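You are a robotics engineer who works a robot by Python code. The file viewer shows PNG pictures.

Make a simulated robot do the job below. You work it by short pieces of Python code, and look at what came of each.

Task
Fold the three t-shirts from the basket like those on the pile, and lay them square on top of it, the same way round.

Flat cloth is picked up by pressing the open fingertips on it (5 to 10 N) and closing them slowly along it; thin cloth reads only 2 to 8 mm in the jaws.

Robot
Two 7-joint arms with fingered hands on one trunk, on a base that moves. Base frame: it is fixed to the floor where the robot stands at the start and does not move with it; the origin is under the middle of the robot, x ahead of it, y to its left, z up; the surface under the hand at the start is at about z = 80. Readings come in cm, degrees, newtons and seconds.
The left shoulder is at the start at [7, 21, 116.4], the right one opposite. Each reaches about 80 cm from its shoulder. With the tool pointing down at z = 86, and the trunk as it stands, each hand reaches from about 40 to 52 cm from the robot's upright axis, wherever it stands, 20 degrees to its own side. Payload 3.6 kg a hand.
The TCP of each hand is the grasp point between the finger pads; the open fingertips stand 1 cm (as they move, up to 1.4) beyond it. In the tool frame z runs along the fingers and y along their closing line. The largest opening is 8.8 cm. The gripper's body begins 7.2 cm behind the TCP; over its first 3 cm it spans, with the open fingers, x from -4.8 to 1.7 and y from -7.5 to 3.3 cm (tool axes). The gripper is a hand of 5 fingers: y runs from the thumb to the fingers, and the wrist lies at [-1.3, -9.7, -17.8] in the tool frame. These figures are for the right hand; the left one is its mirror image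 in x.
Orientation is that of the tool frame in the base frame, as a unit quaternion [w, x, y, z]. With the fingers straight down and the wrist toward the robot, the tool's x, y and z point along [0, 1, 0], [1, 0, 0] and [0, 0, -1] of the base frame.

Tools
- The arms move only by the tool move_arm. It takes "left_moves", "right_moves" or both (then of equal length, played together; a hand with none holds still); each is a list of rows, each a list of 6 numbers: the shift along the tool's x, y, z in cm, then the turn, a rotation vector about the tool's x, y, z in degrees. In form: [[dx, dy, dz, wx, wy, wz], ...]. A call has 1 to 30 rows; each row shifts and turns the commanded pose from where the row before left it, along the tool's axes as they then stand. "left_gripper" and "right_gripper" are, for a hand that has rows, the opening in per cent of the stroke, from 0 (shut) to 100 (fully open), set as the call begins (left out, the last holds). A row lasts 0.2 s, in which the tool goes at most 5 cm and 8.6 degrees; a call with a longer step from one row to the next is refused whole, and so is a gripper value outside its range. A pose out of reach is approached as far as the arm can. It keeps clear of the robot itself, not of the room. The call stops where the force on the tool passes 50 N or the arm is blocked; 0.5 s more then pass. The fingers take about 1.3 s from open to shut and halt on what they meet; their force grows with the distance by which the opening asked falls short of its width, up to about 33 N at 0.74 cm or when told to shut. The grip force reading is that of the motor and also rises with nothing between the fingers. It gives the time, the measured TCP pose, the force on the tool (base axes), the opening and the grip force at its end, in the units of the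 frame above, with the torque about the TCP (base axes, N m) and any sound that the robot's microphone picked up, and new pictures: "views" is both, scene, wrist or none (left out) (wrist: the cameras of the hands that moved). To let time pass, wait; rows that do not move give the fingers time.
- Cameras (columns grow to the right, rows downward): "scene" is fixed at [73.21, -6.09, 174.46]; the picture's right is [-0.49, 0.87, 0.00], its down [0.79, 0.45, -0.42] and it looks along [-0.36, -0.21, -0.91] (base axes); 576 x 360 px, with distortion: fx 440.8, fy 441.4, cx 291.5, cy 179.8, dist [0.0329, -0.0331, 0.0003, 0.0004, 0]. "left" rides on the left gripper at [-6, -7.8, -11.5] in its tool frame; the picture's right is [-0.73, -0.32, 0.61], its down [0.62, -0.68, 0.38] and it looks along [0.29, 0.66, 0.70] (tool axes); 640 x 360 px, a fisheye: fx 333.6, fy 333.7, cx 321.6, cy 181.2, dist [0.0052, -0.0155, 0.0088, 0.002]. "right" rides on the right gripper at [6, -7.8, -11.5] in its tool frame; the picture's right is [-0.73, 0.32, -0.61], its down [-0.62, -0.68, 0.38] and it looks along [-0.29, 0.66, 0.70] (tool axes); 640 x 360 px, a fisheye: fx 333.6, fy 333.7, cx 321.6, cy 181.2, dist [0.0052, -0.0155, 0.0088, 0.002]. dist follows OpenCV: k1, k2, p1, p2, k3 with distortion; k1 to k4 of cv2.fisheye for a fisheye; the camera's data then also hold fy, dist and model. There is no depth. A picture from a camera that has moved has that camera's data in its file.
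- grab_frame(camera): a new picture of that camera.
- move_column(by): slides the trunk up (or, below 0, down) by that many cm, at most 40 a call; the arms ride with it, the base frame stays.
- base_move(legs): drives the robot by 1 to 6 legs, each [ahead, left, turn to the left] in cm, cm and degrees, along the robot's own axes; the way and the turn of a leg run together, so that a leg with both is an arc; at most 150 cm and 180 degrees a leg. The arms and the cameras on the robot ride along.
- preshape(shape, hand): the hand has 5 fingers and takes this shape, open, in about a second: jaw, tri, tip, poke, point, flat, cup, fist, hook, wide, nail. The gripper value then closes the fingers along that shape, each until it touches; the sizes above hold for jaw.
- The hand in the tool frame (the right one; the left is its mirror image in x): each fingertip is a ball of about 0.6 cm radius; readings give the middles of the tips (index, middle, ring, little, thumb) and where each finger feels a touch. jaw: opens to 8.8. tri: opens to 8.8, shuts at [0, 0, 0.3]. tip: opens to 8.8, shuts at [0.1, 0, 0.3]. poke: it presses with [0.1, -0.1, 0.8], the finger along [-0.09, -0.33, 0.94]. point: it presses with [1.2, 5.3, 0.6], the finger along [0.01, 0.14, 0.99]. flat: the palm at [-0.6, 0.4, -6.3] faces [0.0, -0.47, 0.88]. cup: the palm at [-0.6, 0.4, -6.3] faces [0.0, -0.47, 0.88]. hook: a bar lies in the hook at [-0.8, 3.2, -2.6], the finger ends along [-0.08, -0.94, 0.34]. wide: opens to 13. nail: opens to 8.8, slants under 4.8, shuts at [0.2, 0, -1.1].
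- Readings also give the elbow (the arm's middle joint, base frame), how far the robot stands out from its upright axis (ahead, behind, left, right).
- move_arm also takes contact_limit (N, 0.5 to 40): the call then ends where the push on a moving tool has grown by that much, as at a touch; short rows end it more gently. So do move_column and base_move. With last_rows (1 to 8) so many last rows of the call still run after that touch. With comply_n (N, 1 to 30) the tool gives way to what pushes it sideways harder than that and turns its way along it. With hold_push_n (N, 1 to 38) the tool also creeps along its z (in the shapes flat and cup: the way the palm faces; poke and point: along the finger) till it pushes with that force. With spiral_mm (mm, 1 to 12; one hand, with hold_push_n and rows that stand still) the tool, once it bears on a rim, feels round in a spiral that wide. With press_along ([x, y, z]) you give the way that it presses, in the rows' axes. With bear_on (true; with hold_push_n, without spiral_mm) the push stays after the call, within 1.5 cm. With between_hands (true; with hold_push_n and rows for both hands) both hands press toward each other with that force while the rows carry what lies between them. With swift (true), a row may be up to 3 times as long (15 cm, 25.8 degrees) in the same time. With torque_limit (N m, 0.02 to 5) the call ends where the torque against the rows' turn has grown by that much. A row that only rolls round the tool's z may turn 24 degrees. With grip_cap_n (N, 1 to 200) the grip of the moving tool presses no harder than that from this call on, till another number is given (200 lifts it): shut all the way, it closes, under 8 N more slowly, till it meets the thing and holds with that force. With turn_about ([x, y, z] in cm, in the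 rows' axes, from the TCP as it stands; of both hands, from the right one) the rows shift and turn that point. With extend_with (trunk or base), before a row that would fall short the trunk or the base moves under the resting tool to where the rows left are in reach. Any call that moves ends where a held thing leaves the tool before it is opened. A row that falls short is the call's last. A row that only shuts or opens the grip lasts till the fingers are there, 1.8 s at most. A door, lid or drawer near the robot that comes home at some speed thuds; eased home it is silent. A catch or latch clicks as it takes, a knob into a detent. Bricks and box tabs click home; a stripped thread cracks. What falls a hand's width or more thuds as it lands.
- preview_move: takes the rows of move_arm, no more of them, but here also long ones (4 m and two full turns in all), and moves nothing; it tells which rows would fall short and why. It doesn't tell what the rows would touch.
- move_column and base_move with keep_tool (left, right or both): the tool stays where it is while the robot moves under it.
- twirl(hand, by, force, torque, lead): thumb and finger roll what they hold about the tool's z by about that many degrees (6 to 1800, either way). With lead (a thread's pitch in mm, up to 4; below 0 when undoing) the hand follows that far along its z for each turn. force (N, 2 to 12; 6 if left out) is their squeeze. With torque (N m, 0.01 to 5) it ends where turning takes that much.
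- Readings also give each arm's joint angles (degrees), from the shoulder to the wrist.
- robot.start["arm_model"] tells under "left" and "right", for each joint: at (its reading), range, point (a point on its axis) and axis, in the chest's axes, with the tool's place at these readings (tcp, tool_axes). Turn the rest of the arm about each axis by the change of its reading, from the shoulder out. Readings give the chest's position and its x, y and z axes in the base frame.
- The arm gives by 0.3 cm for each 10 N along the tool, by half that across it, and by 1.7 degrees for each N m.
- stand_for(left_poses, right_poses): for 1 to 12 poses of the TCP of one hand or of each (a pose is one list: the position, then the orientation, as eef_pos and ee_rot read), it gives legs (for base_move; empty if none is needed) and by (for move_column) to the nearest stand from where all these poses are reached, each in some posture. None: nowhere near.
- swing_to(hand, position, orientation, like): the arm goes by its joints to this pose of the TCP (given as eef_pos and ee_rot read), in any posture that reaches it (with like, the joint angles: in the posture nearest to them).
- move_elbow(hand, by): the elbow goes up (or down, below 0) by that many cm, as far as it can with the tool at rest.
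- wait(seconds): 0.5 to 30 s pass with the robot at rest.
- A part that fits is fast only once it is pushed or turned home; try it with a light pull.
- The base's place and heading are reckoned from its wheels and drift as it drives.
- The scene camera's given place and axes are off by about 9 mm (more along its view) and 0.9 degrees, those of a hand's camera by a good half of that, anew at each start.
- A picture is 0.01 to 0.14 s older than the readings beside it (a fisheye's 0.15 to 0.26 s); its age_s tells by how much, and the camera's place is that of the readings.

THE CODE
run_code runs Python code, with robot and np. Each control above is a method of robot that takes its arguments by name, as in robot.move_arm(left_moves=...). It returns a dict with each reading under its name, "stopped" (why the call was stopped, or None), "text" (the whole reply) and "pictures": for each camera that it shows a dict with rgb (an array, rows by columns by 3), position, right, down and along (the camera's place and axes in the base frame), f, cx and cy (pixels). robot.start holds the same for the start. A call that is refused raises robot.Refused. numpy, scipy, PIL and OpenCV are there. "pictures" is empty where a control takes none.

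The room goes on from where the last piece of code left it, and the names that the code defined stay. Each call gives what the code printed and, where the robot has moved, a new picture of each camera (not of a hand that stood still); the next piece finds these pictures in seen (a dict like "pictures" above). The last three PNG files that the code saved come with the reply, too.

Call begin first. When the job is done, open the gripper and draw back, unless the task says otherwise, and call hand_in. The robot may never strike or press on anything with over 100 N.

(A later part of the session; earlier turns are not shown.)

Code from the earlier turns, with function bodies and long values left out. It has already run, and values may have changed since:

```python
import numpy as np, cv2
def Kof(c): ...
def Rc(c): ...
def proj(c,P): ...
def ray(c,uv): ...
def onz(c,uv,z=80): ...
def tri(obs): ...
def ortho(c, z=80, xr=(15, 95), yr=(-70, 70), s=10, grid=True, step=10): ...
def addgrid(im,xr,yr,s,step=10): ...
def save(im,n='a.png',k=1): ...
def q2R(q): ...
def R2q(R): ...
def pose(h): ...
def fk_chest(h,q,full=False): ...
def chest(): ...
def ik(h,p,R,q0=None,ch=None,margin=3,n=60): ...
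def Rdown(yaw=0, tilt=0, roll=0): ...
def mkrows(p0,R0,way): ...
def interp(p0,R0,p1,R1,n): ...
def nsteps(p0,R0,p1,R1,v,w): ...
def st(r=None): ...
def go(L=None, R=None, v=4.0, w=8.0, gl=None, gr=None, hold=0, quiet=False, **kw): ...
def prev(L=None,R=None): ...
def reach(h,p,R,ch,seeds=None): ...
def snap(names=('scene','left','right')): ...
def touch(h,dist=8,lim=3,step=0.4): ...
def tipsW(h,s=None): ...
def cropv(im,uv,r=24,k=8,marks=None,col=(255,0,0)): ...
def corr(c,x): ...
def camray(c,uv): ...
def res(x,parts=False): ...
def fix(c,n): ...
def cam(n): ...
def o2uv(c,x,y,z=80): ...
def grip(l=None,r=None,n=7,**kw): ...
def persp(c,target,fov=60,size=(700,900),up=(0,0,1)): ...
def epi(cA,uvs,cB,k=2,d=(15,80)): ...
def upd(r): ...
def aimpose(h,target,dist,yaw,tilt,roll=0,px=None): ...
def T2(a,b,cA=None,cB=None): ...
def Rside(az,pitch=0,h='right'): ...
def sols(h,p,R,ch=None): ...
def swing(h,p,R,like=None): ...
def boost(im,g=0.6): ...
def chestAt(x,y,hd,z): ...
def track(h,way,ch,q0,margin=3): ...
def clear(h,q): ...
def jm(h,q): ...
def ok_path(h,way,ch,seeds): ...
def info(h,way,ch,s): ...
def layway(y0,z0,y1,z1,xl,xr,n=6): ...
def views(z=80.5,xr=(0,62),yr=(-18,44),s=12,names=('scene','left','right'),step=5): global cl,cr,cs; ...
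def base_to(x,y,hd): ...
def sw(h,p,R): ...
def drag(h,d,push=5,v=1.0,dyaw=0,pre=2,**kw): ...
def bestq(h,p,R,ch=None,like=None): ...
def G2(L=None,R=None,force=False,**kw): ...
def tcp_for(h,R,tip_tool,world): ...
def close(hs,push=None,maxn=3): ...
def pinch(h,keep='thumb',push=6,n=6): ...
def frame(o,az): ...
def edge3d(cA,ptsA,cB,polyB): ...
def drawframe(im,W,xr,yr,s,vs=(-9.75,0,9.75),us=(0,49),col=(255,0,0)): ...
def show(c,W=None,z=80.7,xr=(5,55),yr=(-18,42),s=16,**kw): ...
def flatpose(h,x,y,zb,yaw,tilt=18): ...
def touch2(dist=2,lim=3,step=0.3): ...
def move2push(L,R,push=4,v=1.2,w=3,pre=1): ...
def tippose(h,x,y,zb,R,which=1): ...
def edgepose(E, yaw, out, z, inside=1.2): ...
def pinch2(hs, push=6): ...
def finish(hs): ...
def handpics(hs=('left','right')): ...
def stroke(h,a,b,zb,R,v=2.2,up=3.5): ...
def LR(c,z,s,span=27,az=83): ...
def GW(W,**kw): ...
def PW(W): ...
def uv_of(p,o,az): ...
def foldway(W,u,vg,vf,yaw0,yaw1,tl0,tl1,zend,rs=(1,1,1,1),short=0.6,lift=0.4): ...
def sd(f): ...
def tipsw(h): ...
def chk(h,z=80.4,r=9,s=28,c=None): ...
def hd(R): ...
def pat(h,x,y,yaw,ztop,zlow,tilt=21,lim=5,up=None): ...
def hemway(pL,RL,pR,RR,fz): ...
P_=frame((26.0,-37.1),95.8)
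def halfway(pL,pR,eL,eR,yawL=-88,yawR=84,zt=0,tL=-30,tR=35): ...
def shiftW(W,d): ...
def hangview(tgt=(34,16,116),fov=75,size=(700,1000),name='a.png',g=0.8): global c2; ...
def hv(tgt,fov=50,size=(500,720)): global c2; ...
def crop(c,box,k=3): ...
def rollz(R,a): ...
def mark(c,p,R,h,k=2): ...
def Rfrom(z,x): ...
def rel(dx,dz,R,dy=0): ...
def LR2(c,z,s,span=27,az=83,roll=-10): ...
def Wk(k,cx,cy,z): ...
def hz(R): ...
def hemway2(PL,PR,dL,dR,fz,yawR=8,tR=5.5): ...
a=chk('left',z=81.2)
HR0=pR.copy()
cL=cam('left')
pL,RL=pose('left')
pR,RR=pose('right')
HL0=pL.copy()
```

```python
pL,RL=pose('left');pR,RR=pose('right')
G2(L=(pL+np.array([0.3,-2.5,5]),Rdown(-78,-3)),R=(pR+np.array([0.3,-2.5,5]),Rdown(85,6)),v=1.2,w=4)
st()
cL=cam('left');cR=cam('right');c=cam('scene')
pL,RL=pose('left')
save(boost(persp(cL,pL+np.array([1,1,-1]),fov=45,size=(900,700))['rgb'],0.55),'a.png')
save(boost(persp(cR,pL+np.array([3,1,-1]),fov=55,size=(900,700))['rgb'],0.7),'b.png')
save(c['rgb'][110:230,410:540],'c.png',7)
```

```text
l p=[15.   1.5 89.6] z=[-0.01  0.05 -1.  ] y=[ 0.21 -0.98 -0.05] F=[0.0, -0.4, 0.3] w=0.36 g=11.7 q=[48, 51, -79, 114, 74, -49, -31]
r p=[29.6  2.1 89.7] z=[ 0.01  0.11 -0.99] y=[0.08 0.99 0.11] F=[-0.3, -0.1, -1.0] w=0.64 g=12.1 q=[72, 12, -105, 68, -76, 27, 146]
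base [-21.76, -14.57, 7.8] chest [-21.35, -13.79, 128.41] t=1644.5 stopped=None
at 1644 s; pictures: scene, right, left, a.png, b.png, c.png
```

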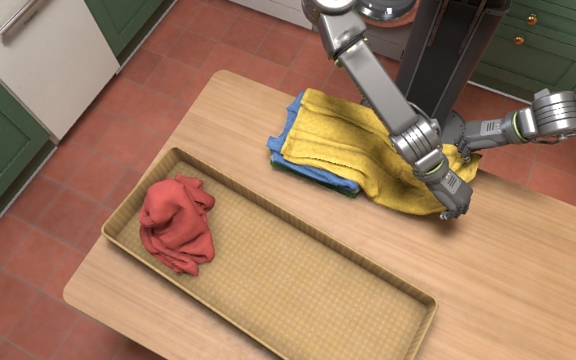

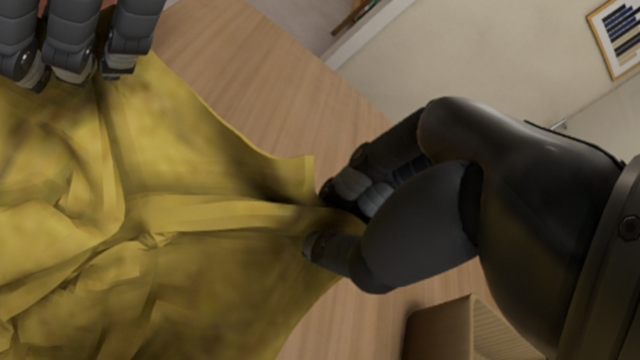

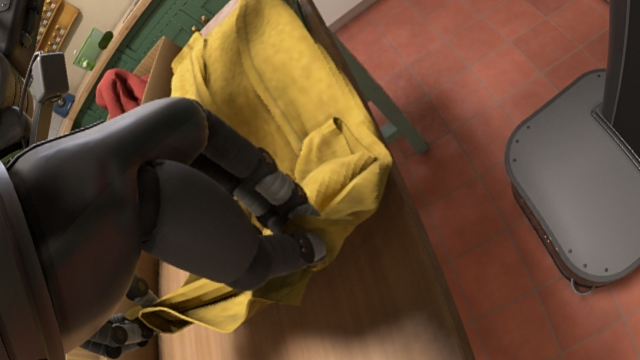

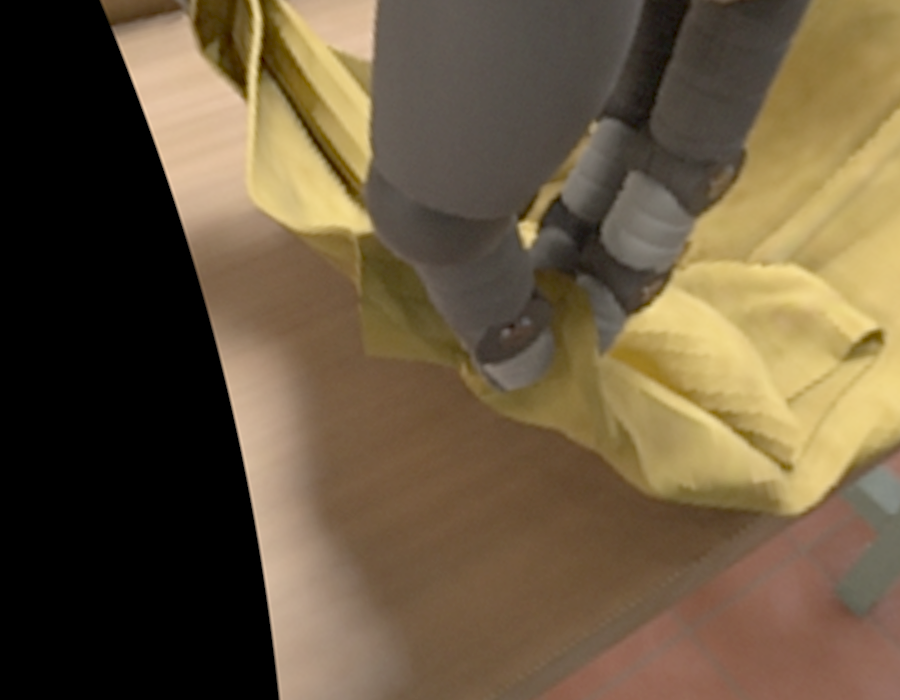

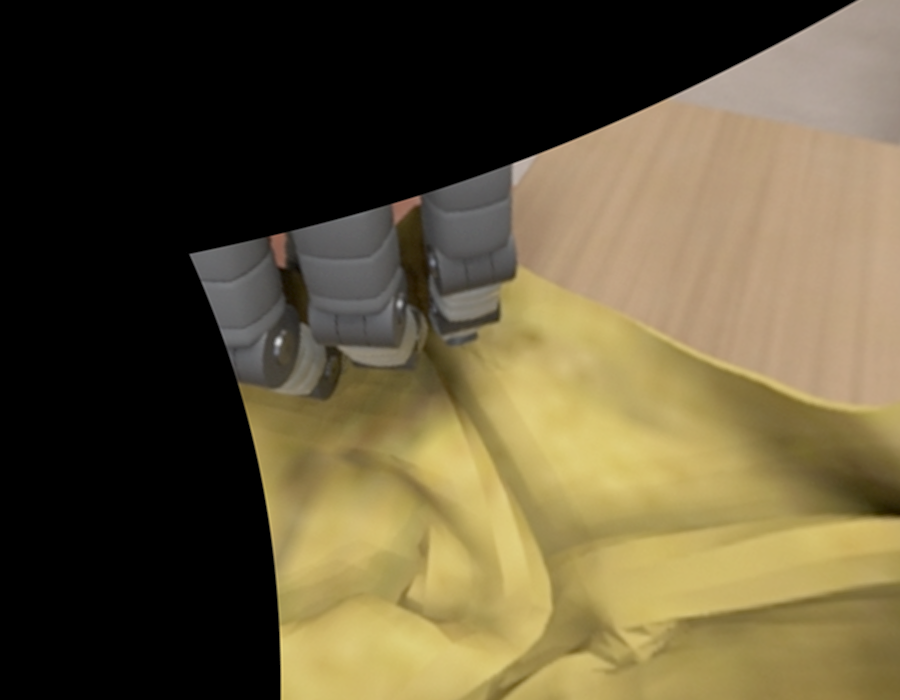

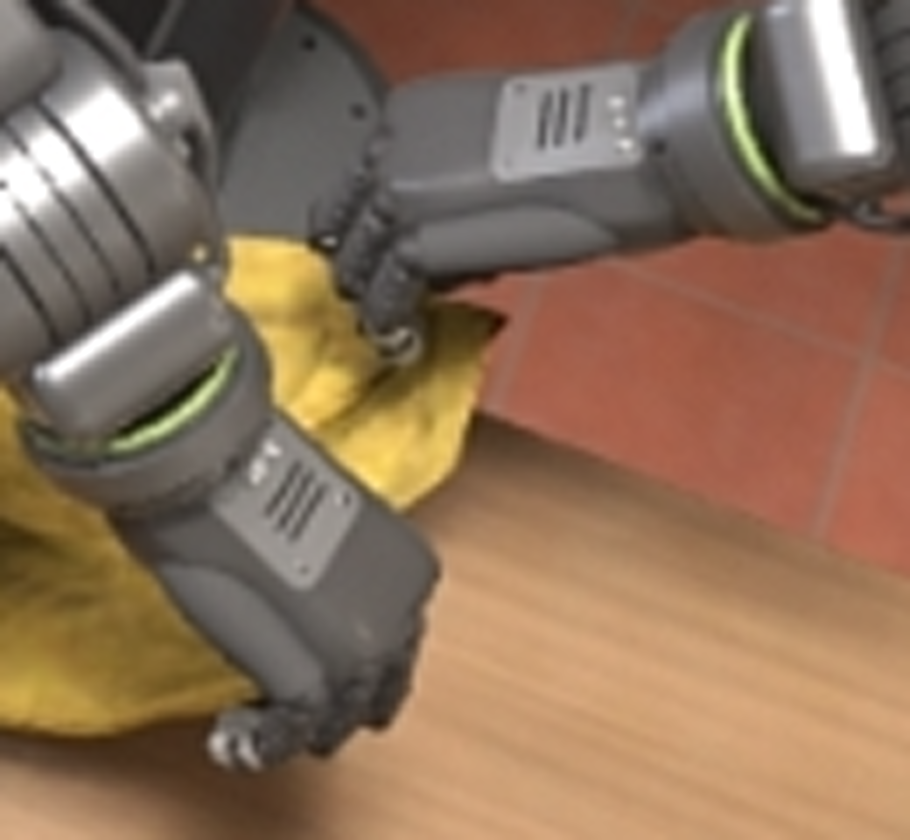

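```python
G2(L=(np.array([11.0,3.6,85.]),Rdown(-75,3)),R=(np.array([25.9,4.6,85.]),Rdown(86,-2)),v=1.2,w=4)
G2(L=(np.array([10.6,4.3,82.0]),Rdown(-75,7)),R=(np.array([25.5,5.1,82.2]),Rdown(86,-3)),v=1.0,w=4)
grip(45,None)
pL,RL=pose('left')
G2(L=(pL+np.array([0,0,3.0]),RL),v=1.2)
RL=Rdown(-72,30)
G2(L=(np.array([9.2,10.5,85.5]),RL),v=2.5)
cL=cam('left');cR=cam('right');c=cam('scene')
A_=persp(cL,(10.5,6,81),fov=45,size=(800,600));B_=persp(c,(10.5,6,81),fov=9,size=(800,600))
save(boost(A_['rgb'],0.6),'a.png');save(B_['rgb'],'b.png')
save(show(cR,xr=(4,24),yr=(-4,14),s=30,z=81),'c.png')
```

```text
at 1652 s; pictures: scene, right, left, a.png, b.png, c.png
```

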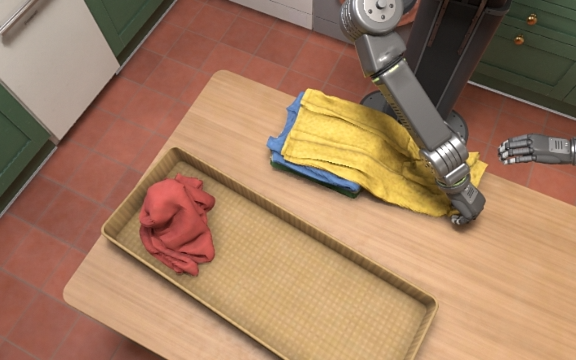

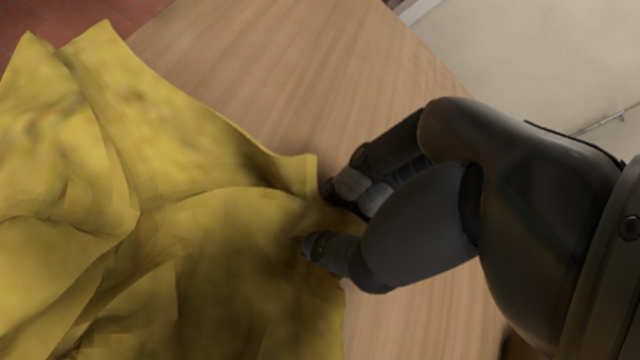

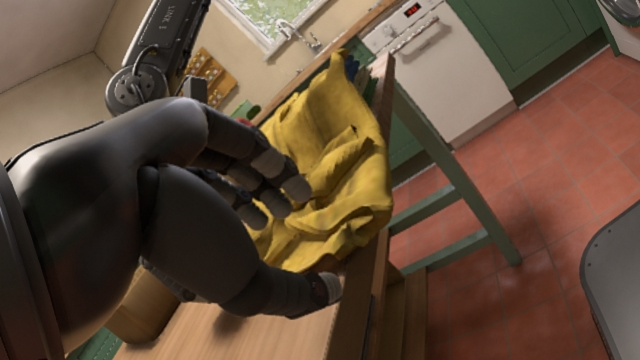

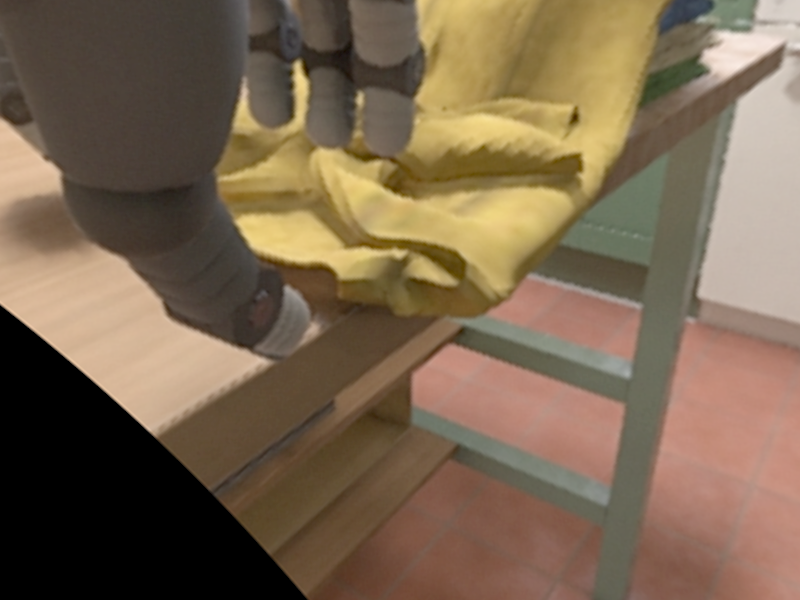

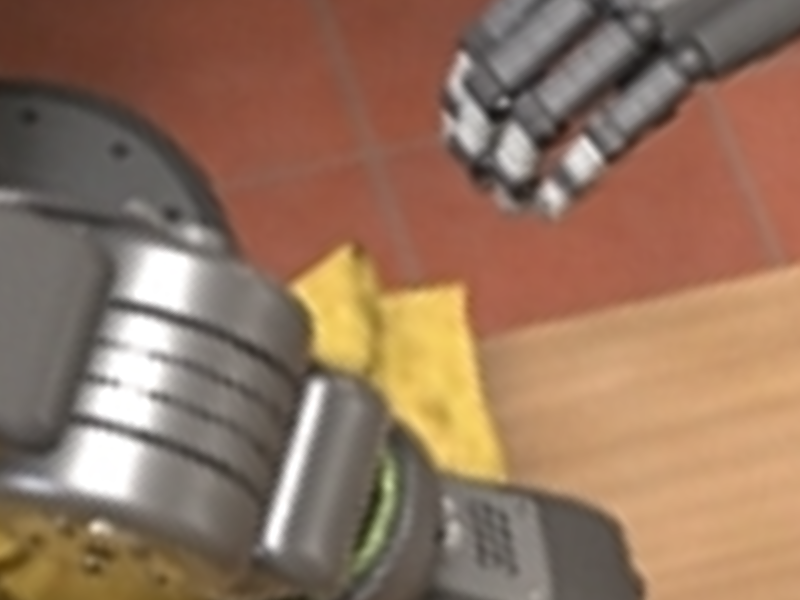

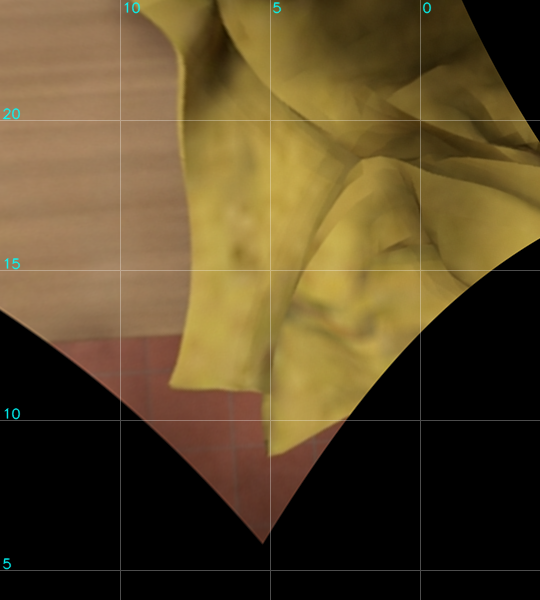

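```python
RL=Rdown(-75,35)
G2(L=(np.array([8.6,10.5,83.]),RL),v=2,gl=60)
G2(L=(np.array([8.8,9.0,81.3]),RL),v=1.0,contact_limit=5)
G2(L=(np.array([10.3,2.9,81.3]),RL),v=1.0,contact_limit=5)
st();print(tipsw('left'))
cL=cam('left')
save(boost(persp(cL,(10.3,4,81),fov=50,size=(900,700))['rgb'],0.55),'a.png')
```

```text
l p=[10.2  3.  81.3] z=[ 0.15 -0.55 -0.82] y=[ 0.21 -0.79  0.57] F=[-0.2, -0.9, -0.6] w=5.28 g=0.0 q=[8, 49, -51, 89, 137, -45, -116]
r p=[25.3  5.2 81.9] z=[-0.01 -0.05 -1.  ] y=[ 0.07  1.   -0.05] F=[-0.1, 0.4, 0.1] w=0.63 g=12.0 q=[67, -2, -112, 55, -80, 28, 152]
base [-21.76, -14.57, 7.8] chest [-21.52, -13.82, 128.26] t=1658.1 stopped=None
[[10.46848347  0.14847624 82.74862796]
 [11.76928735  0.50952217 82.82959142]
 [13.10805064  1.07366029 83.15877382]
 [14.15766363  1.74708753 84.25212112]
 [ 9.53938188  5.48262002 79.16810001]]
at 1658 s; pictures: scene, left, a.png
```

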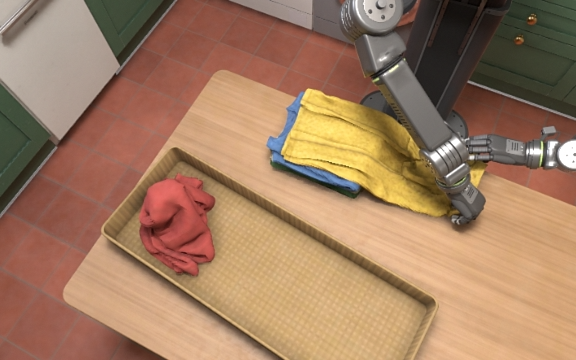

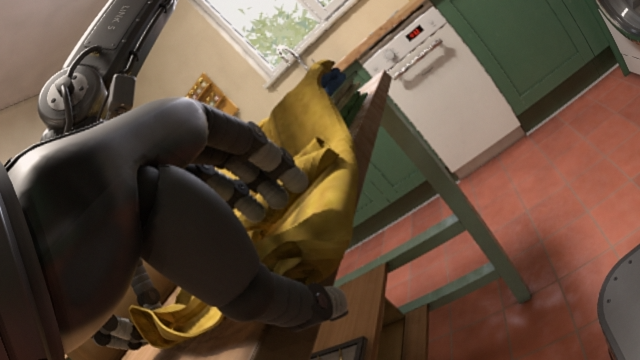

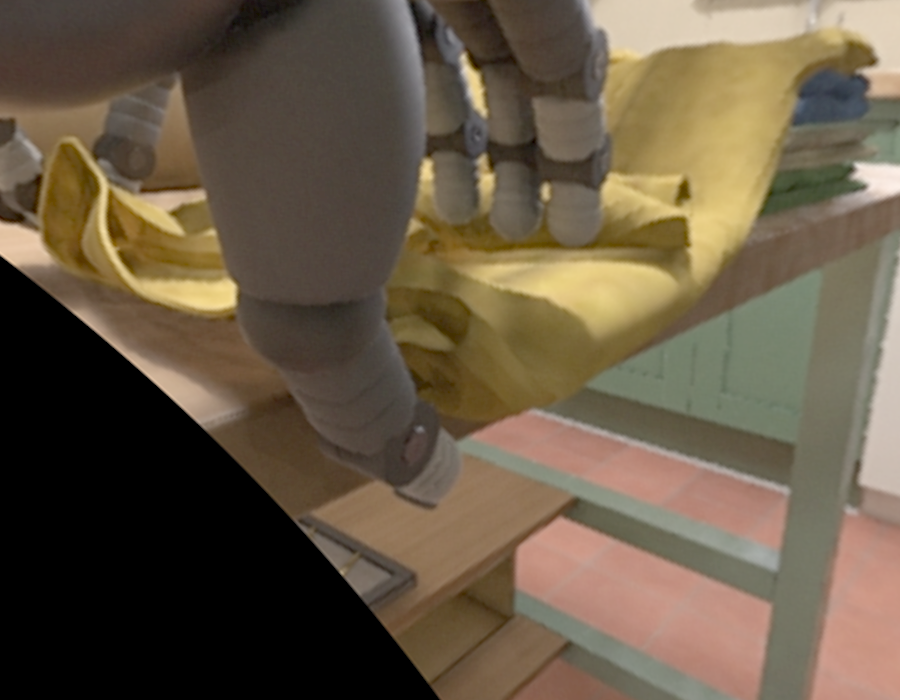

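```python
grip(0,None,n=8)
st()
pL,RL=pose('left');pR,RR=pose('right')
G2(L=(pL+np.array([0,0,3.5]),Rdown(-76,25)),R=(pR+np.array([0,-0.3,2.8]),RR),v=0.8,w=4)
G2(L=(np.array([14.0,1.2,89.5]),Rdown(-82,0)),R=(np.array([29.3,2.4,89.5]),Rdown(85,6)),v=1.3,w=5)
st()
cL=cam('left');cR=cam('right');c=cam('scene')
pL,RL=pose('left')
save(boost(persp(cL,pL+np.array([1,1,-1]),fov=45,size=(900,700))['rgb'],0.55),'a.png')
save(boost(persp(cR,pL+np.array([3,1,-1]),fov=55,size=(900,700))['rgb'],0.7),'b.png')
```

```text
l p=[10.2  3.  81.3] z=[ 0.15 -0.55 -0.82] y=[ 0.21 -0.79  0.57] F=[0.4, -0.9, 1.6] w=0.02 g=12.1 q=[8, 49, -51, 89, 137, -45, -116]
r p=[25.3  5.1 81.9] z=[-0.01 -0.05 -1.  ] y=[ 0.07  1.   -0.05] F=[0.7, 0.2, 0.7] w=0.63 g=11.8 q=[67, -2, -112, 55, -80, 28, 152]
base [-21.76, -14.58, 7.8] chest [-21.52, -13.83, 128.26] t=1661.1 stopped=None
l p=[14.   1.2 89.9] z=[ 0.    0.01 -1.  ] y=[ 0.14 -0.99 -0.01] F=[0.2, 0.6, 0.0] w=0.02 g=11.7 q=[47, 52, -78, 114, 79, -49, -38]
r p=[29.4  2.4 89.5] z=[ 0.    0.1  -0.99] y=[0.08 0.99 0.1 ] F=[-0.2, 0.3, -0.8] w=0.63 g=11.9 q=[72, 11, -105, 68, -76, 28, 146]
base [-21.76, -14.57, 7.8] chest [-21.43, -13.8, 128.21] t=1664.6 stopped=None
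at 1665 s; pictures: scene, right, left, a.png, b.png
```

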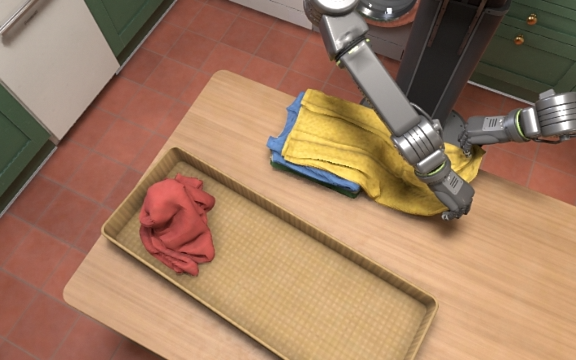

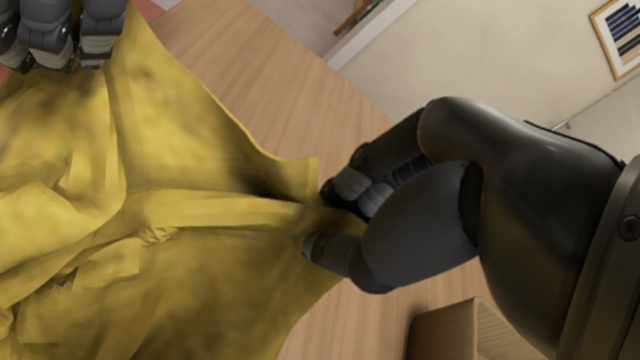

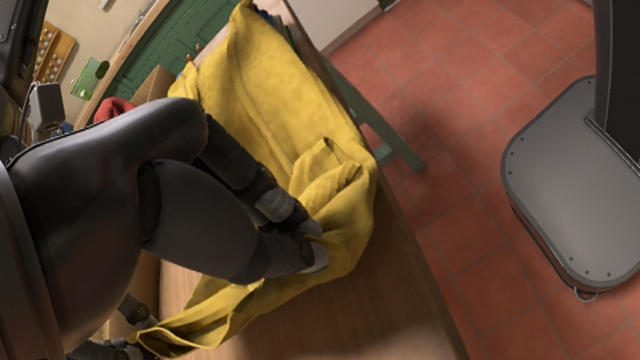

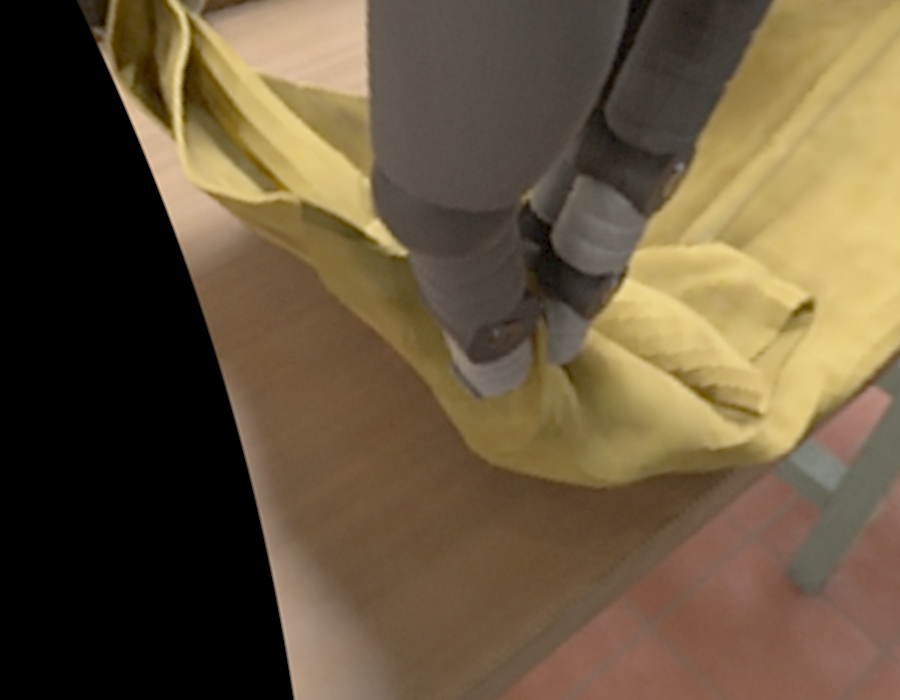

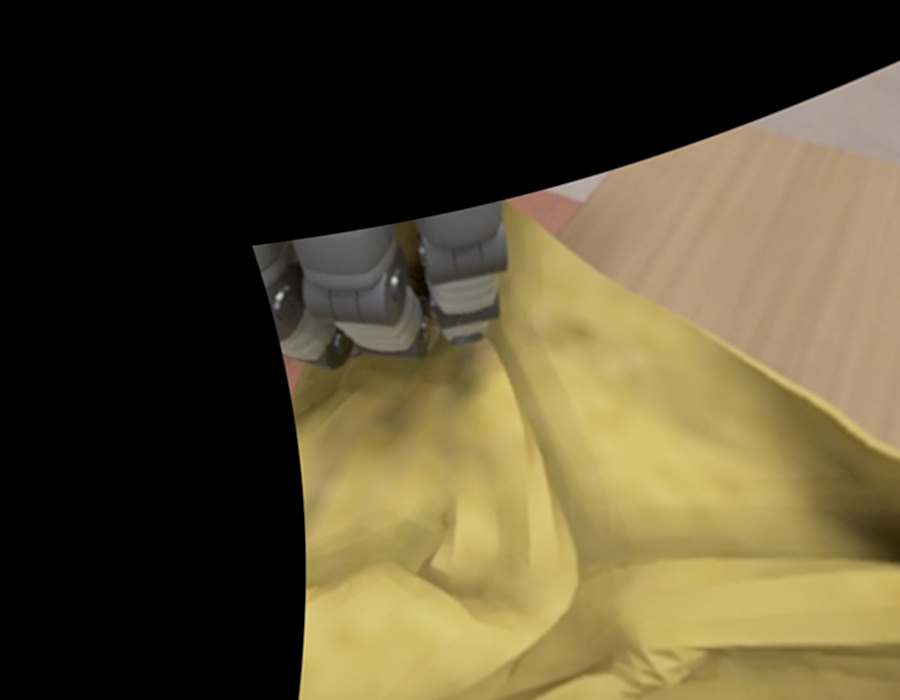

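```python
def HW(cy,z,t,f):
    # f: 0..1 progress for x
    xl=14.2+f*(18.4-14.2); xr=29.2+f*(33.3-29.2)
    return ((np.array([xl,cy-0.55,z]),Rdown(-85,-t*0.85)),(np.array([xr,cy+0.55,z]),Rdown(88,t)))
H=[HW(-3,94,14,0.15),HW(-9,98,22,0.3)]
PW(H)
GW(H,v=1.5,w=5)
st()
c=cam('scene'); save(c['rgb'][60:330,240:556],'a.png',3)
```

```text
every row is in reach
left 
l p=[15.5 -9.5 97.9] z=[-0.03  0.32 -0.95] y=[ 0.08 -0.94 -0.32] F=[-1.0, 0.1, 0.8] w=0.02 g=12.3 q=[74, 26, -93, 113, 75, -69, -5]
r p=[30.4 -8.4 98.2] z=[ 0.02  0.37 -0.93] y=[0.04 0.93 0.38] F=[0.0, -0.6, -0.4] w=0.17 g=12.3 q=[66, 38, -86, 89, -61, 32, 121]
base [-21.76, -14.58, 7.8] chest [-21.31, -14.02, 128.06] t=1667.9 stopped=None
at 1668 s; pictures: scene, right, left, a.png
```

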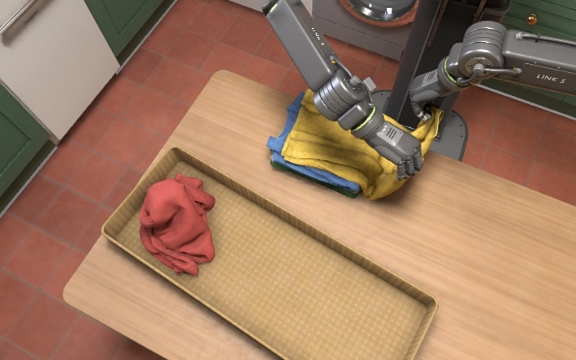

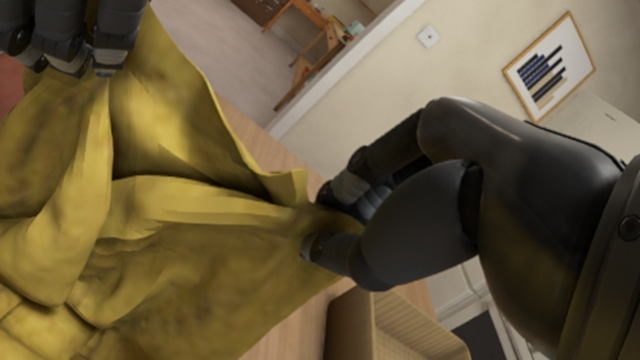

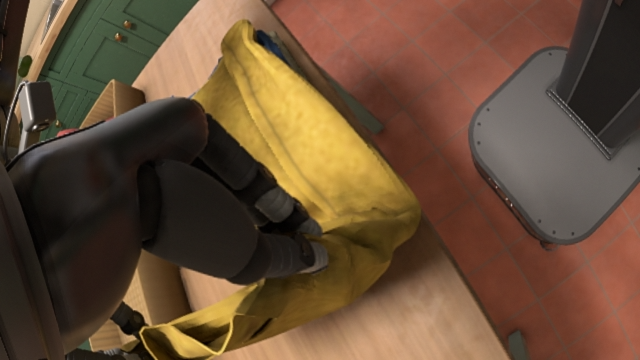

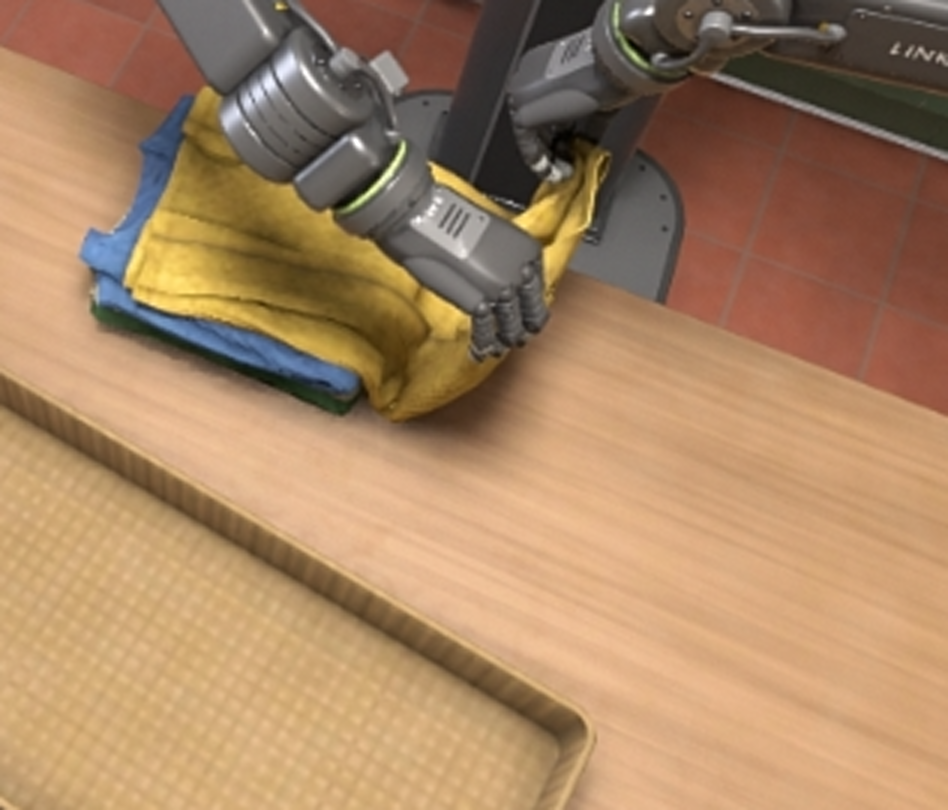

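```python
upd(robot.move_column(by=4.5))
base_to(-20.6,-27.5,7.8)
st()
H2=[HW(-28.5,98.5,33,0.8),HW(-32.8,93.5,37,0.93),HW(-34.6,90.8,39,1.0),HW(-35.25,89.4,40,1.0)]
PW(H2)
c=cam('scene'); save(c['rgb'][40:310,200:516],'a.png',3)
```

```text
l p=[ 16.7 -22.6 102.4] z=[-0.03  0.32 -0.95] y=[ 0.08 -0.94 -0.32] F=[-0.9, 0.1, 0.1] w=0.02 g=12.3 q=[75, 26, -93, 113, 75, -68, -5]
r p=[ 31.6 -21.5 102.5] z=[ 0.02  0.37 -0.93] y=[0.04 0.93 0.38] F=[0.7, 0.5, 0.0] w=0.17 g=11.9 q=[65, 38, -85, 89, -62, 33, 122]
base [-20.52, -26.87, 7.7] chest [-20.16, -27.05, 132.59] t=1671.6 stopped=None
every row is in reach
left
at 1672 s; pictures: scene, right, left, a.png
```

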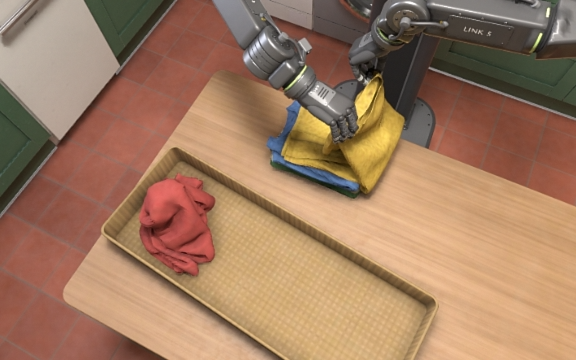

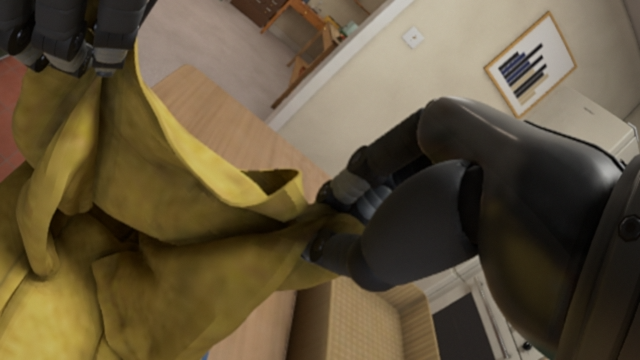

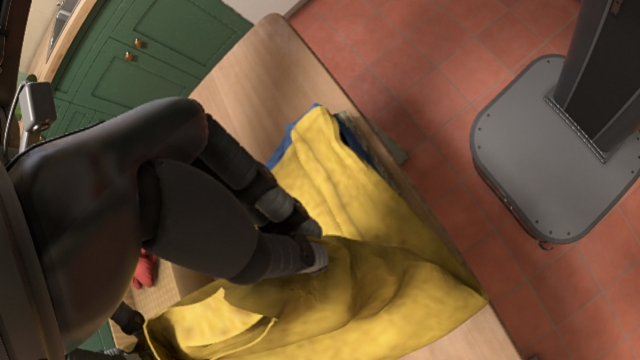

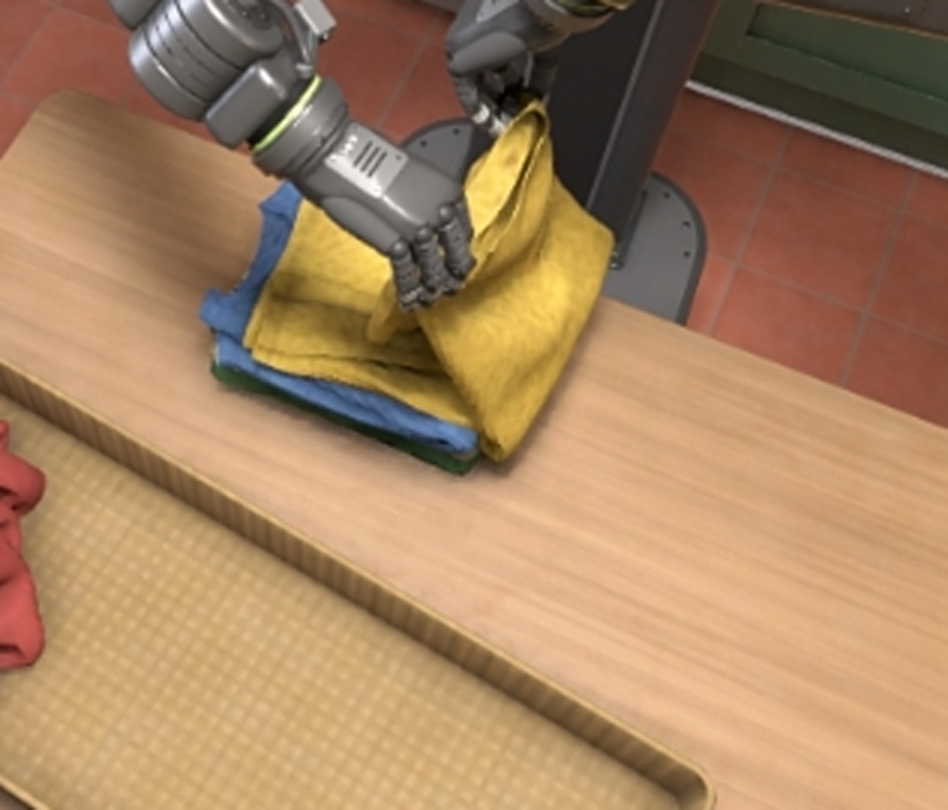

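```python
GW(H2[:3],v=1.3,w=5)
st()
c=cam('scene');cL=cam('left');cR=cam('right')
save(c['rgb'][40:240,200:440],'a.png',4)
save(show(c,P_,xr=(8,42),yr=(-46,-6),s=20,z=89),'b.png')
save(show(cL,P_,xr=(8,42),yr=(-46,-6),s=20,z=88.5),'c.png')
```

```text
l p=[ 18.2 -35.3  90.8] z=[-0.05  0.54 -0.84] y=[ 0.08 -0.84 -0.54] F=[0.4, 0.7, 0.4] w=0.02 g=11.8 q=[63, -10, -100, 70, 67, -73, -7]
r p=[ 33.4 -34.   90.8] z=[ 0.02  0.63 -0.78] y=[0.02 0.78 0.63] F=[0.6, 0.9, 0.3] w=0.17 g=11.6 q=[39, 35, -59, 52, -34, 64, 67]
base [-20.51, -26.87, 7.7] chest [-20.23, -27.09, 132.74] t=1675.3 stopped=None
at 1675 s; pictures: scene, right, left, a.png, b.png, c.png
```

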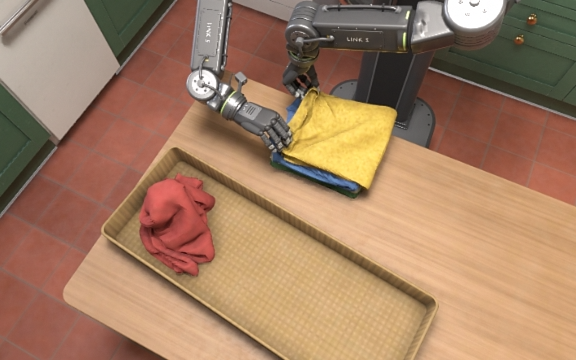

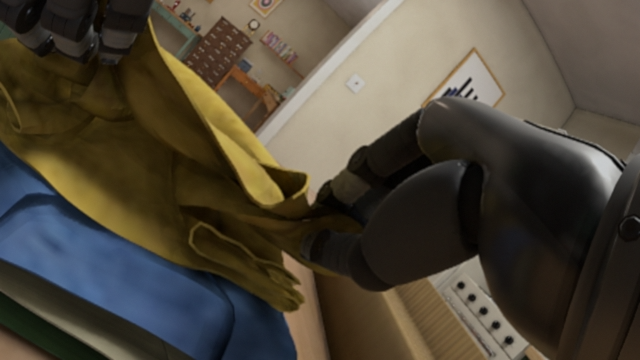

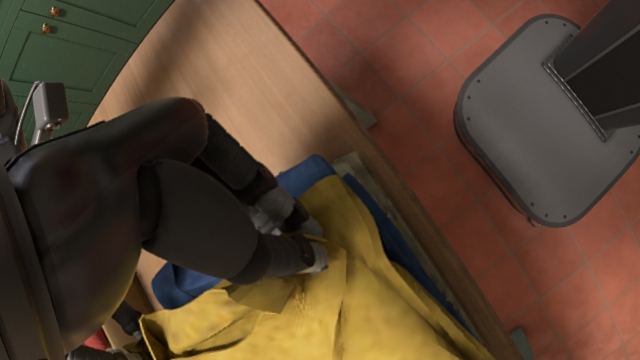

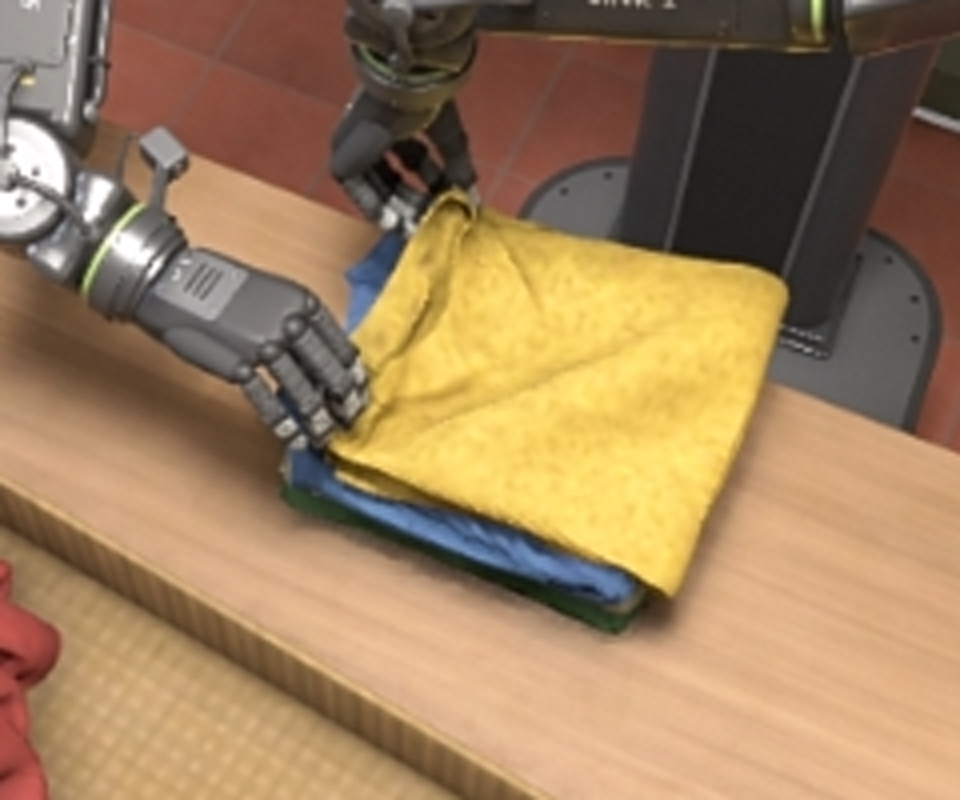

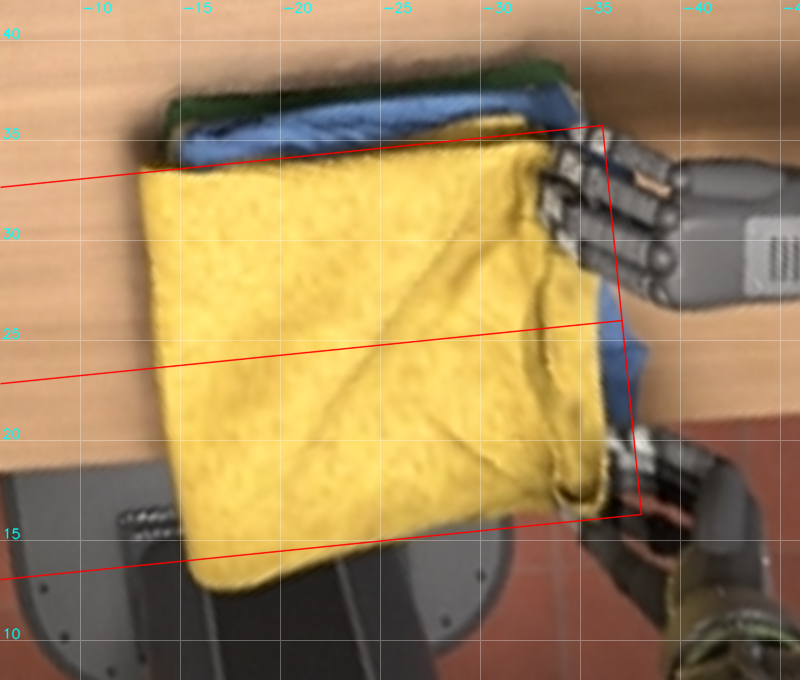

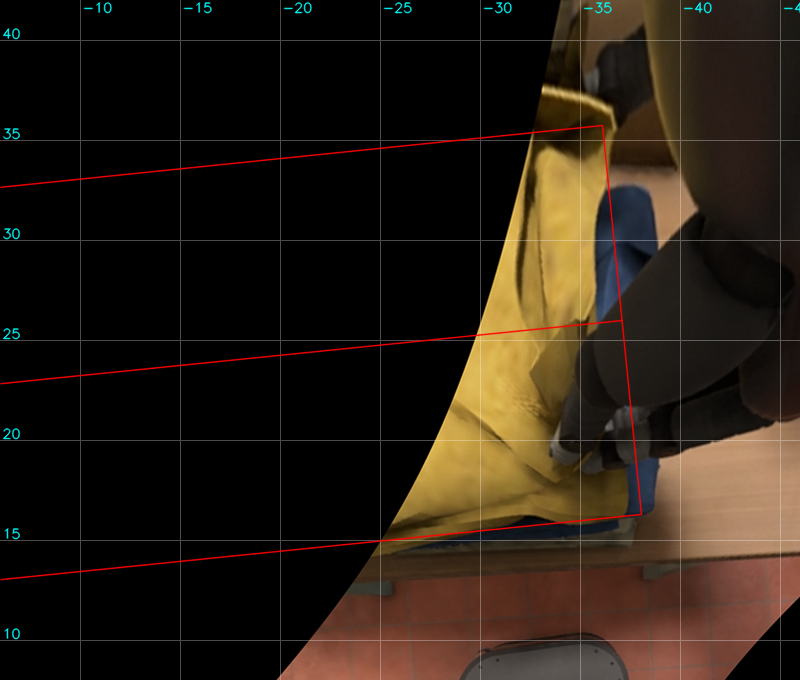

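```python
HF=((np.array([18.7,-37.6,89.7]),Rdown(-85,-34)),(np.array([33.5,-36.2,89.6]),Rdown(88,40)))
PW([HF])
GW([HF],v=0.8,w=4,contact_limit=6)
st()
c=cam('scene');cL=cam('left');cR=cam('right')
save(boost(persp(cR,(26,-36,88),fov=75,size=(1000,700))['rgb'],0.6),'a.png')
save(show(c,P_,xr=(8,42),yr=(-46,-6),s=20,z=88.5),'b.png')
save(show(cL,P_,xr=(8,42),yr=(-46,-6),s=20,z=88.5),'c.png')
```

```text
every row is in reach
left 
l p=[ 18.9 -37.5  89.6] z=[-0.05  0.56 -0.83] y=[ 0.08 -0.83 -0.56] F=[-0.3, 0.4, -0.1] w=0.02 g=11.7 q=[62, -16, -101, 60, 67, -72, -11]
r p=[ 33.4 -36.2  89.7] z=[ 0.03  0.64 -0.77] y=[0.03 0.77 0.64] F=[-0.4, -0.5, 0.3] w=0.17 g=11.6 q=[38, 34, -58, 46, -33, 68, 64]
base [-20.51, -26.87, 7.7] chest [-20.23, -27.11, 132.74] t=1677.0 stopped=None
at 1677 s; pictures: scene, right, left, a.png, b.png, c.png
```

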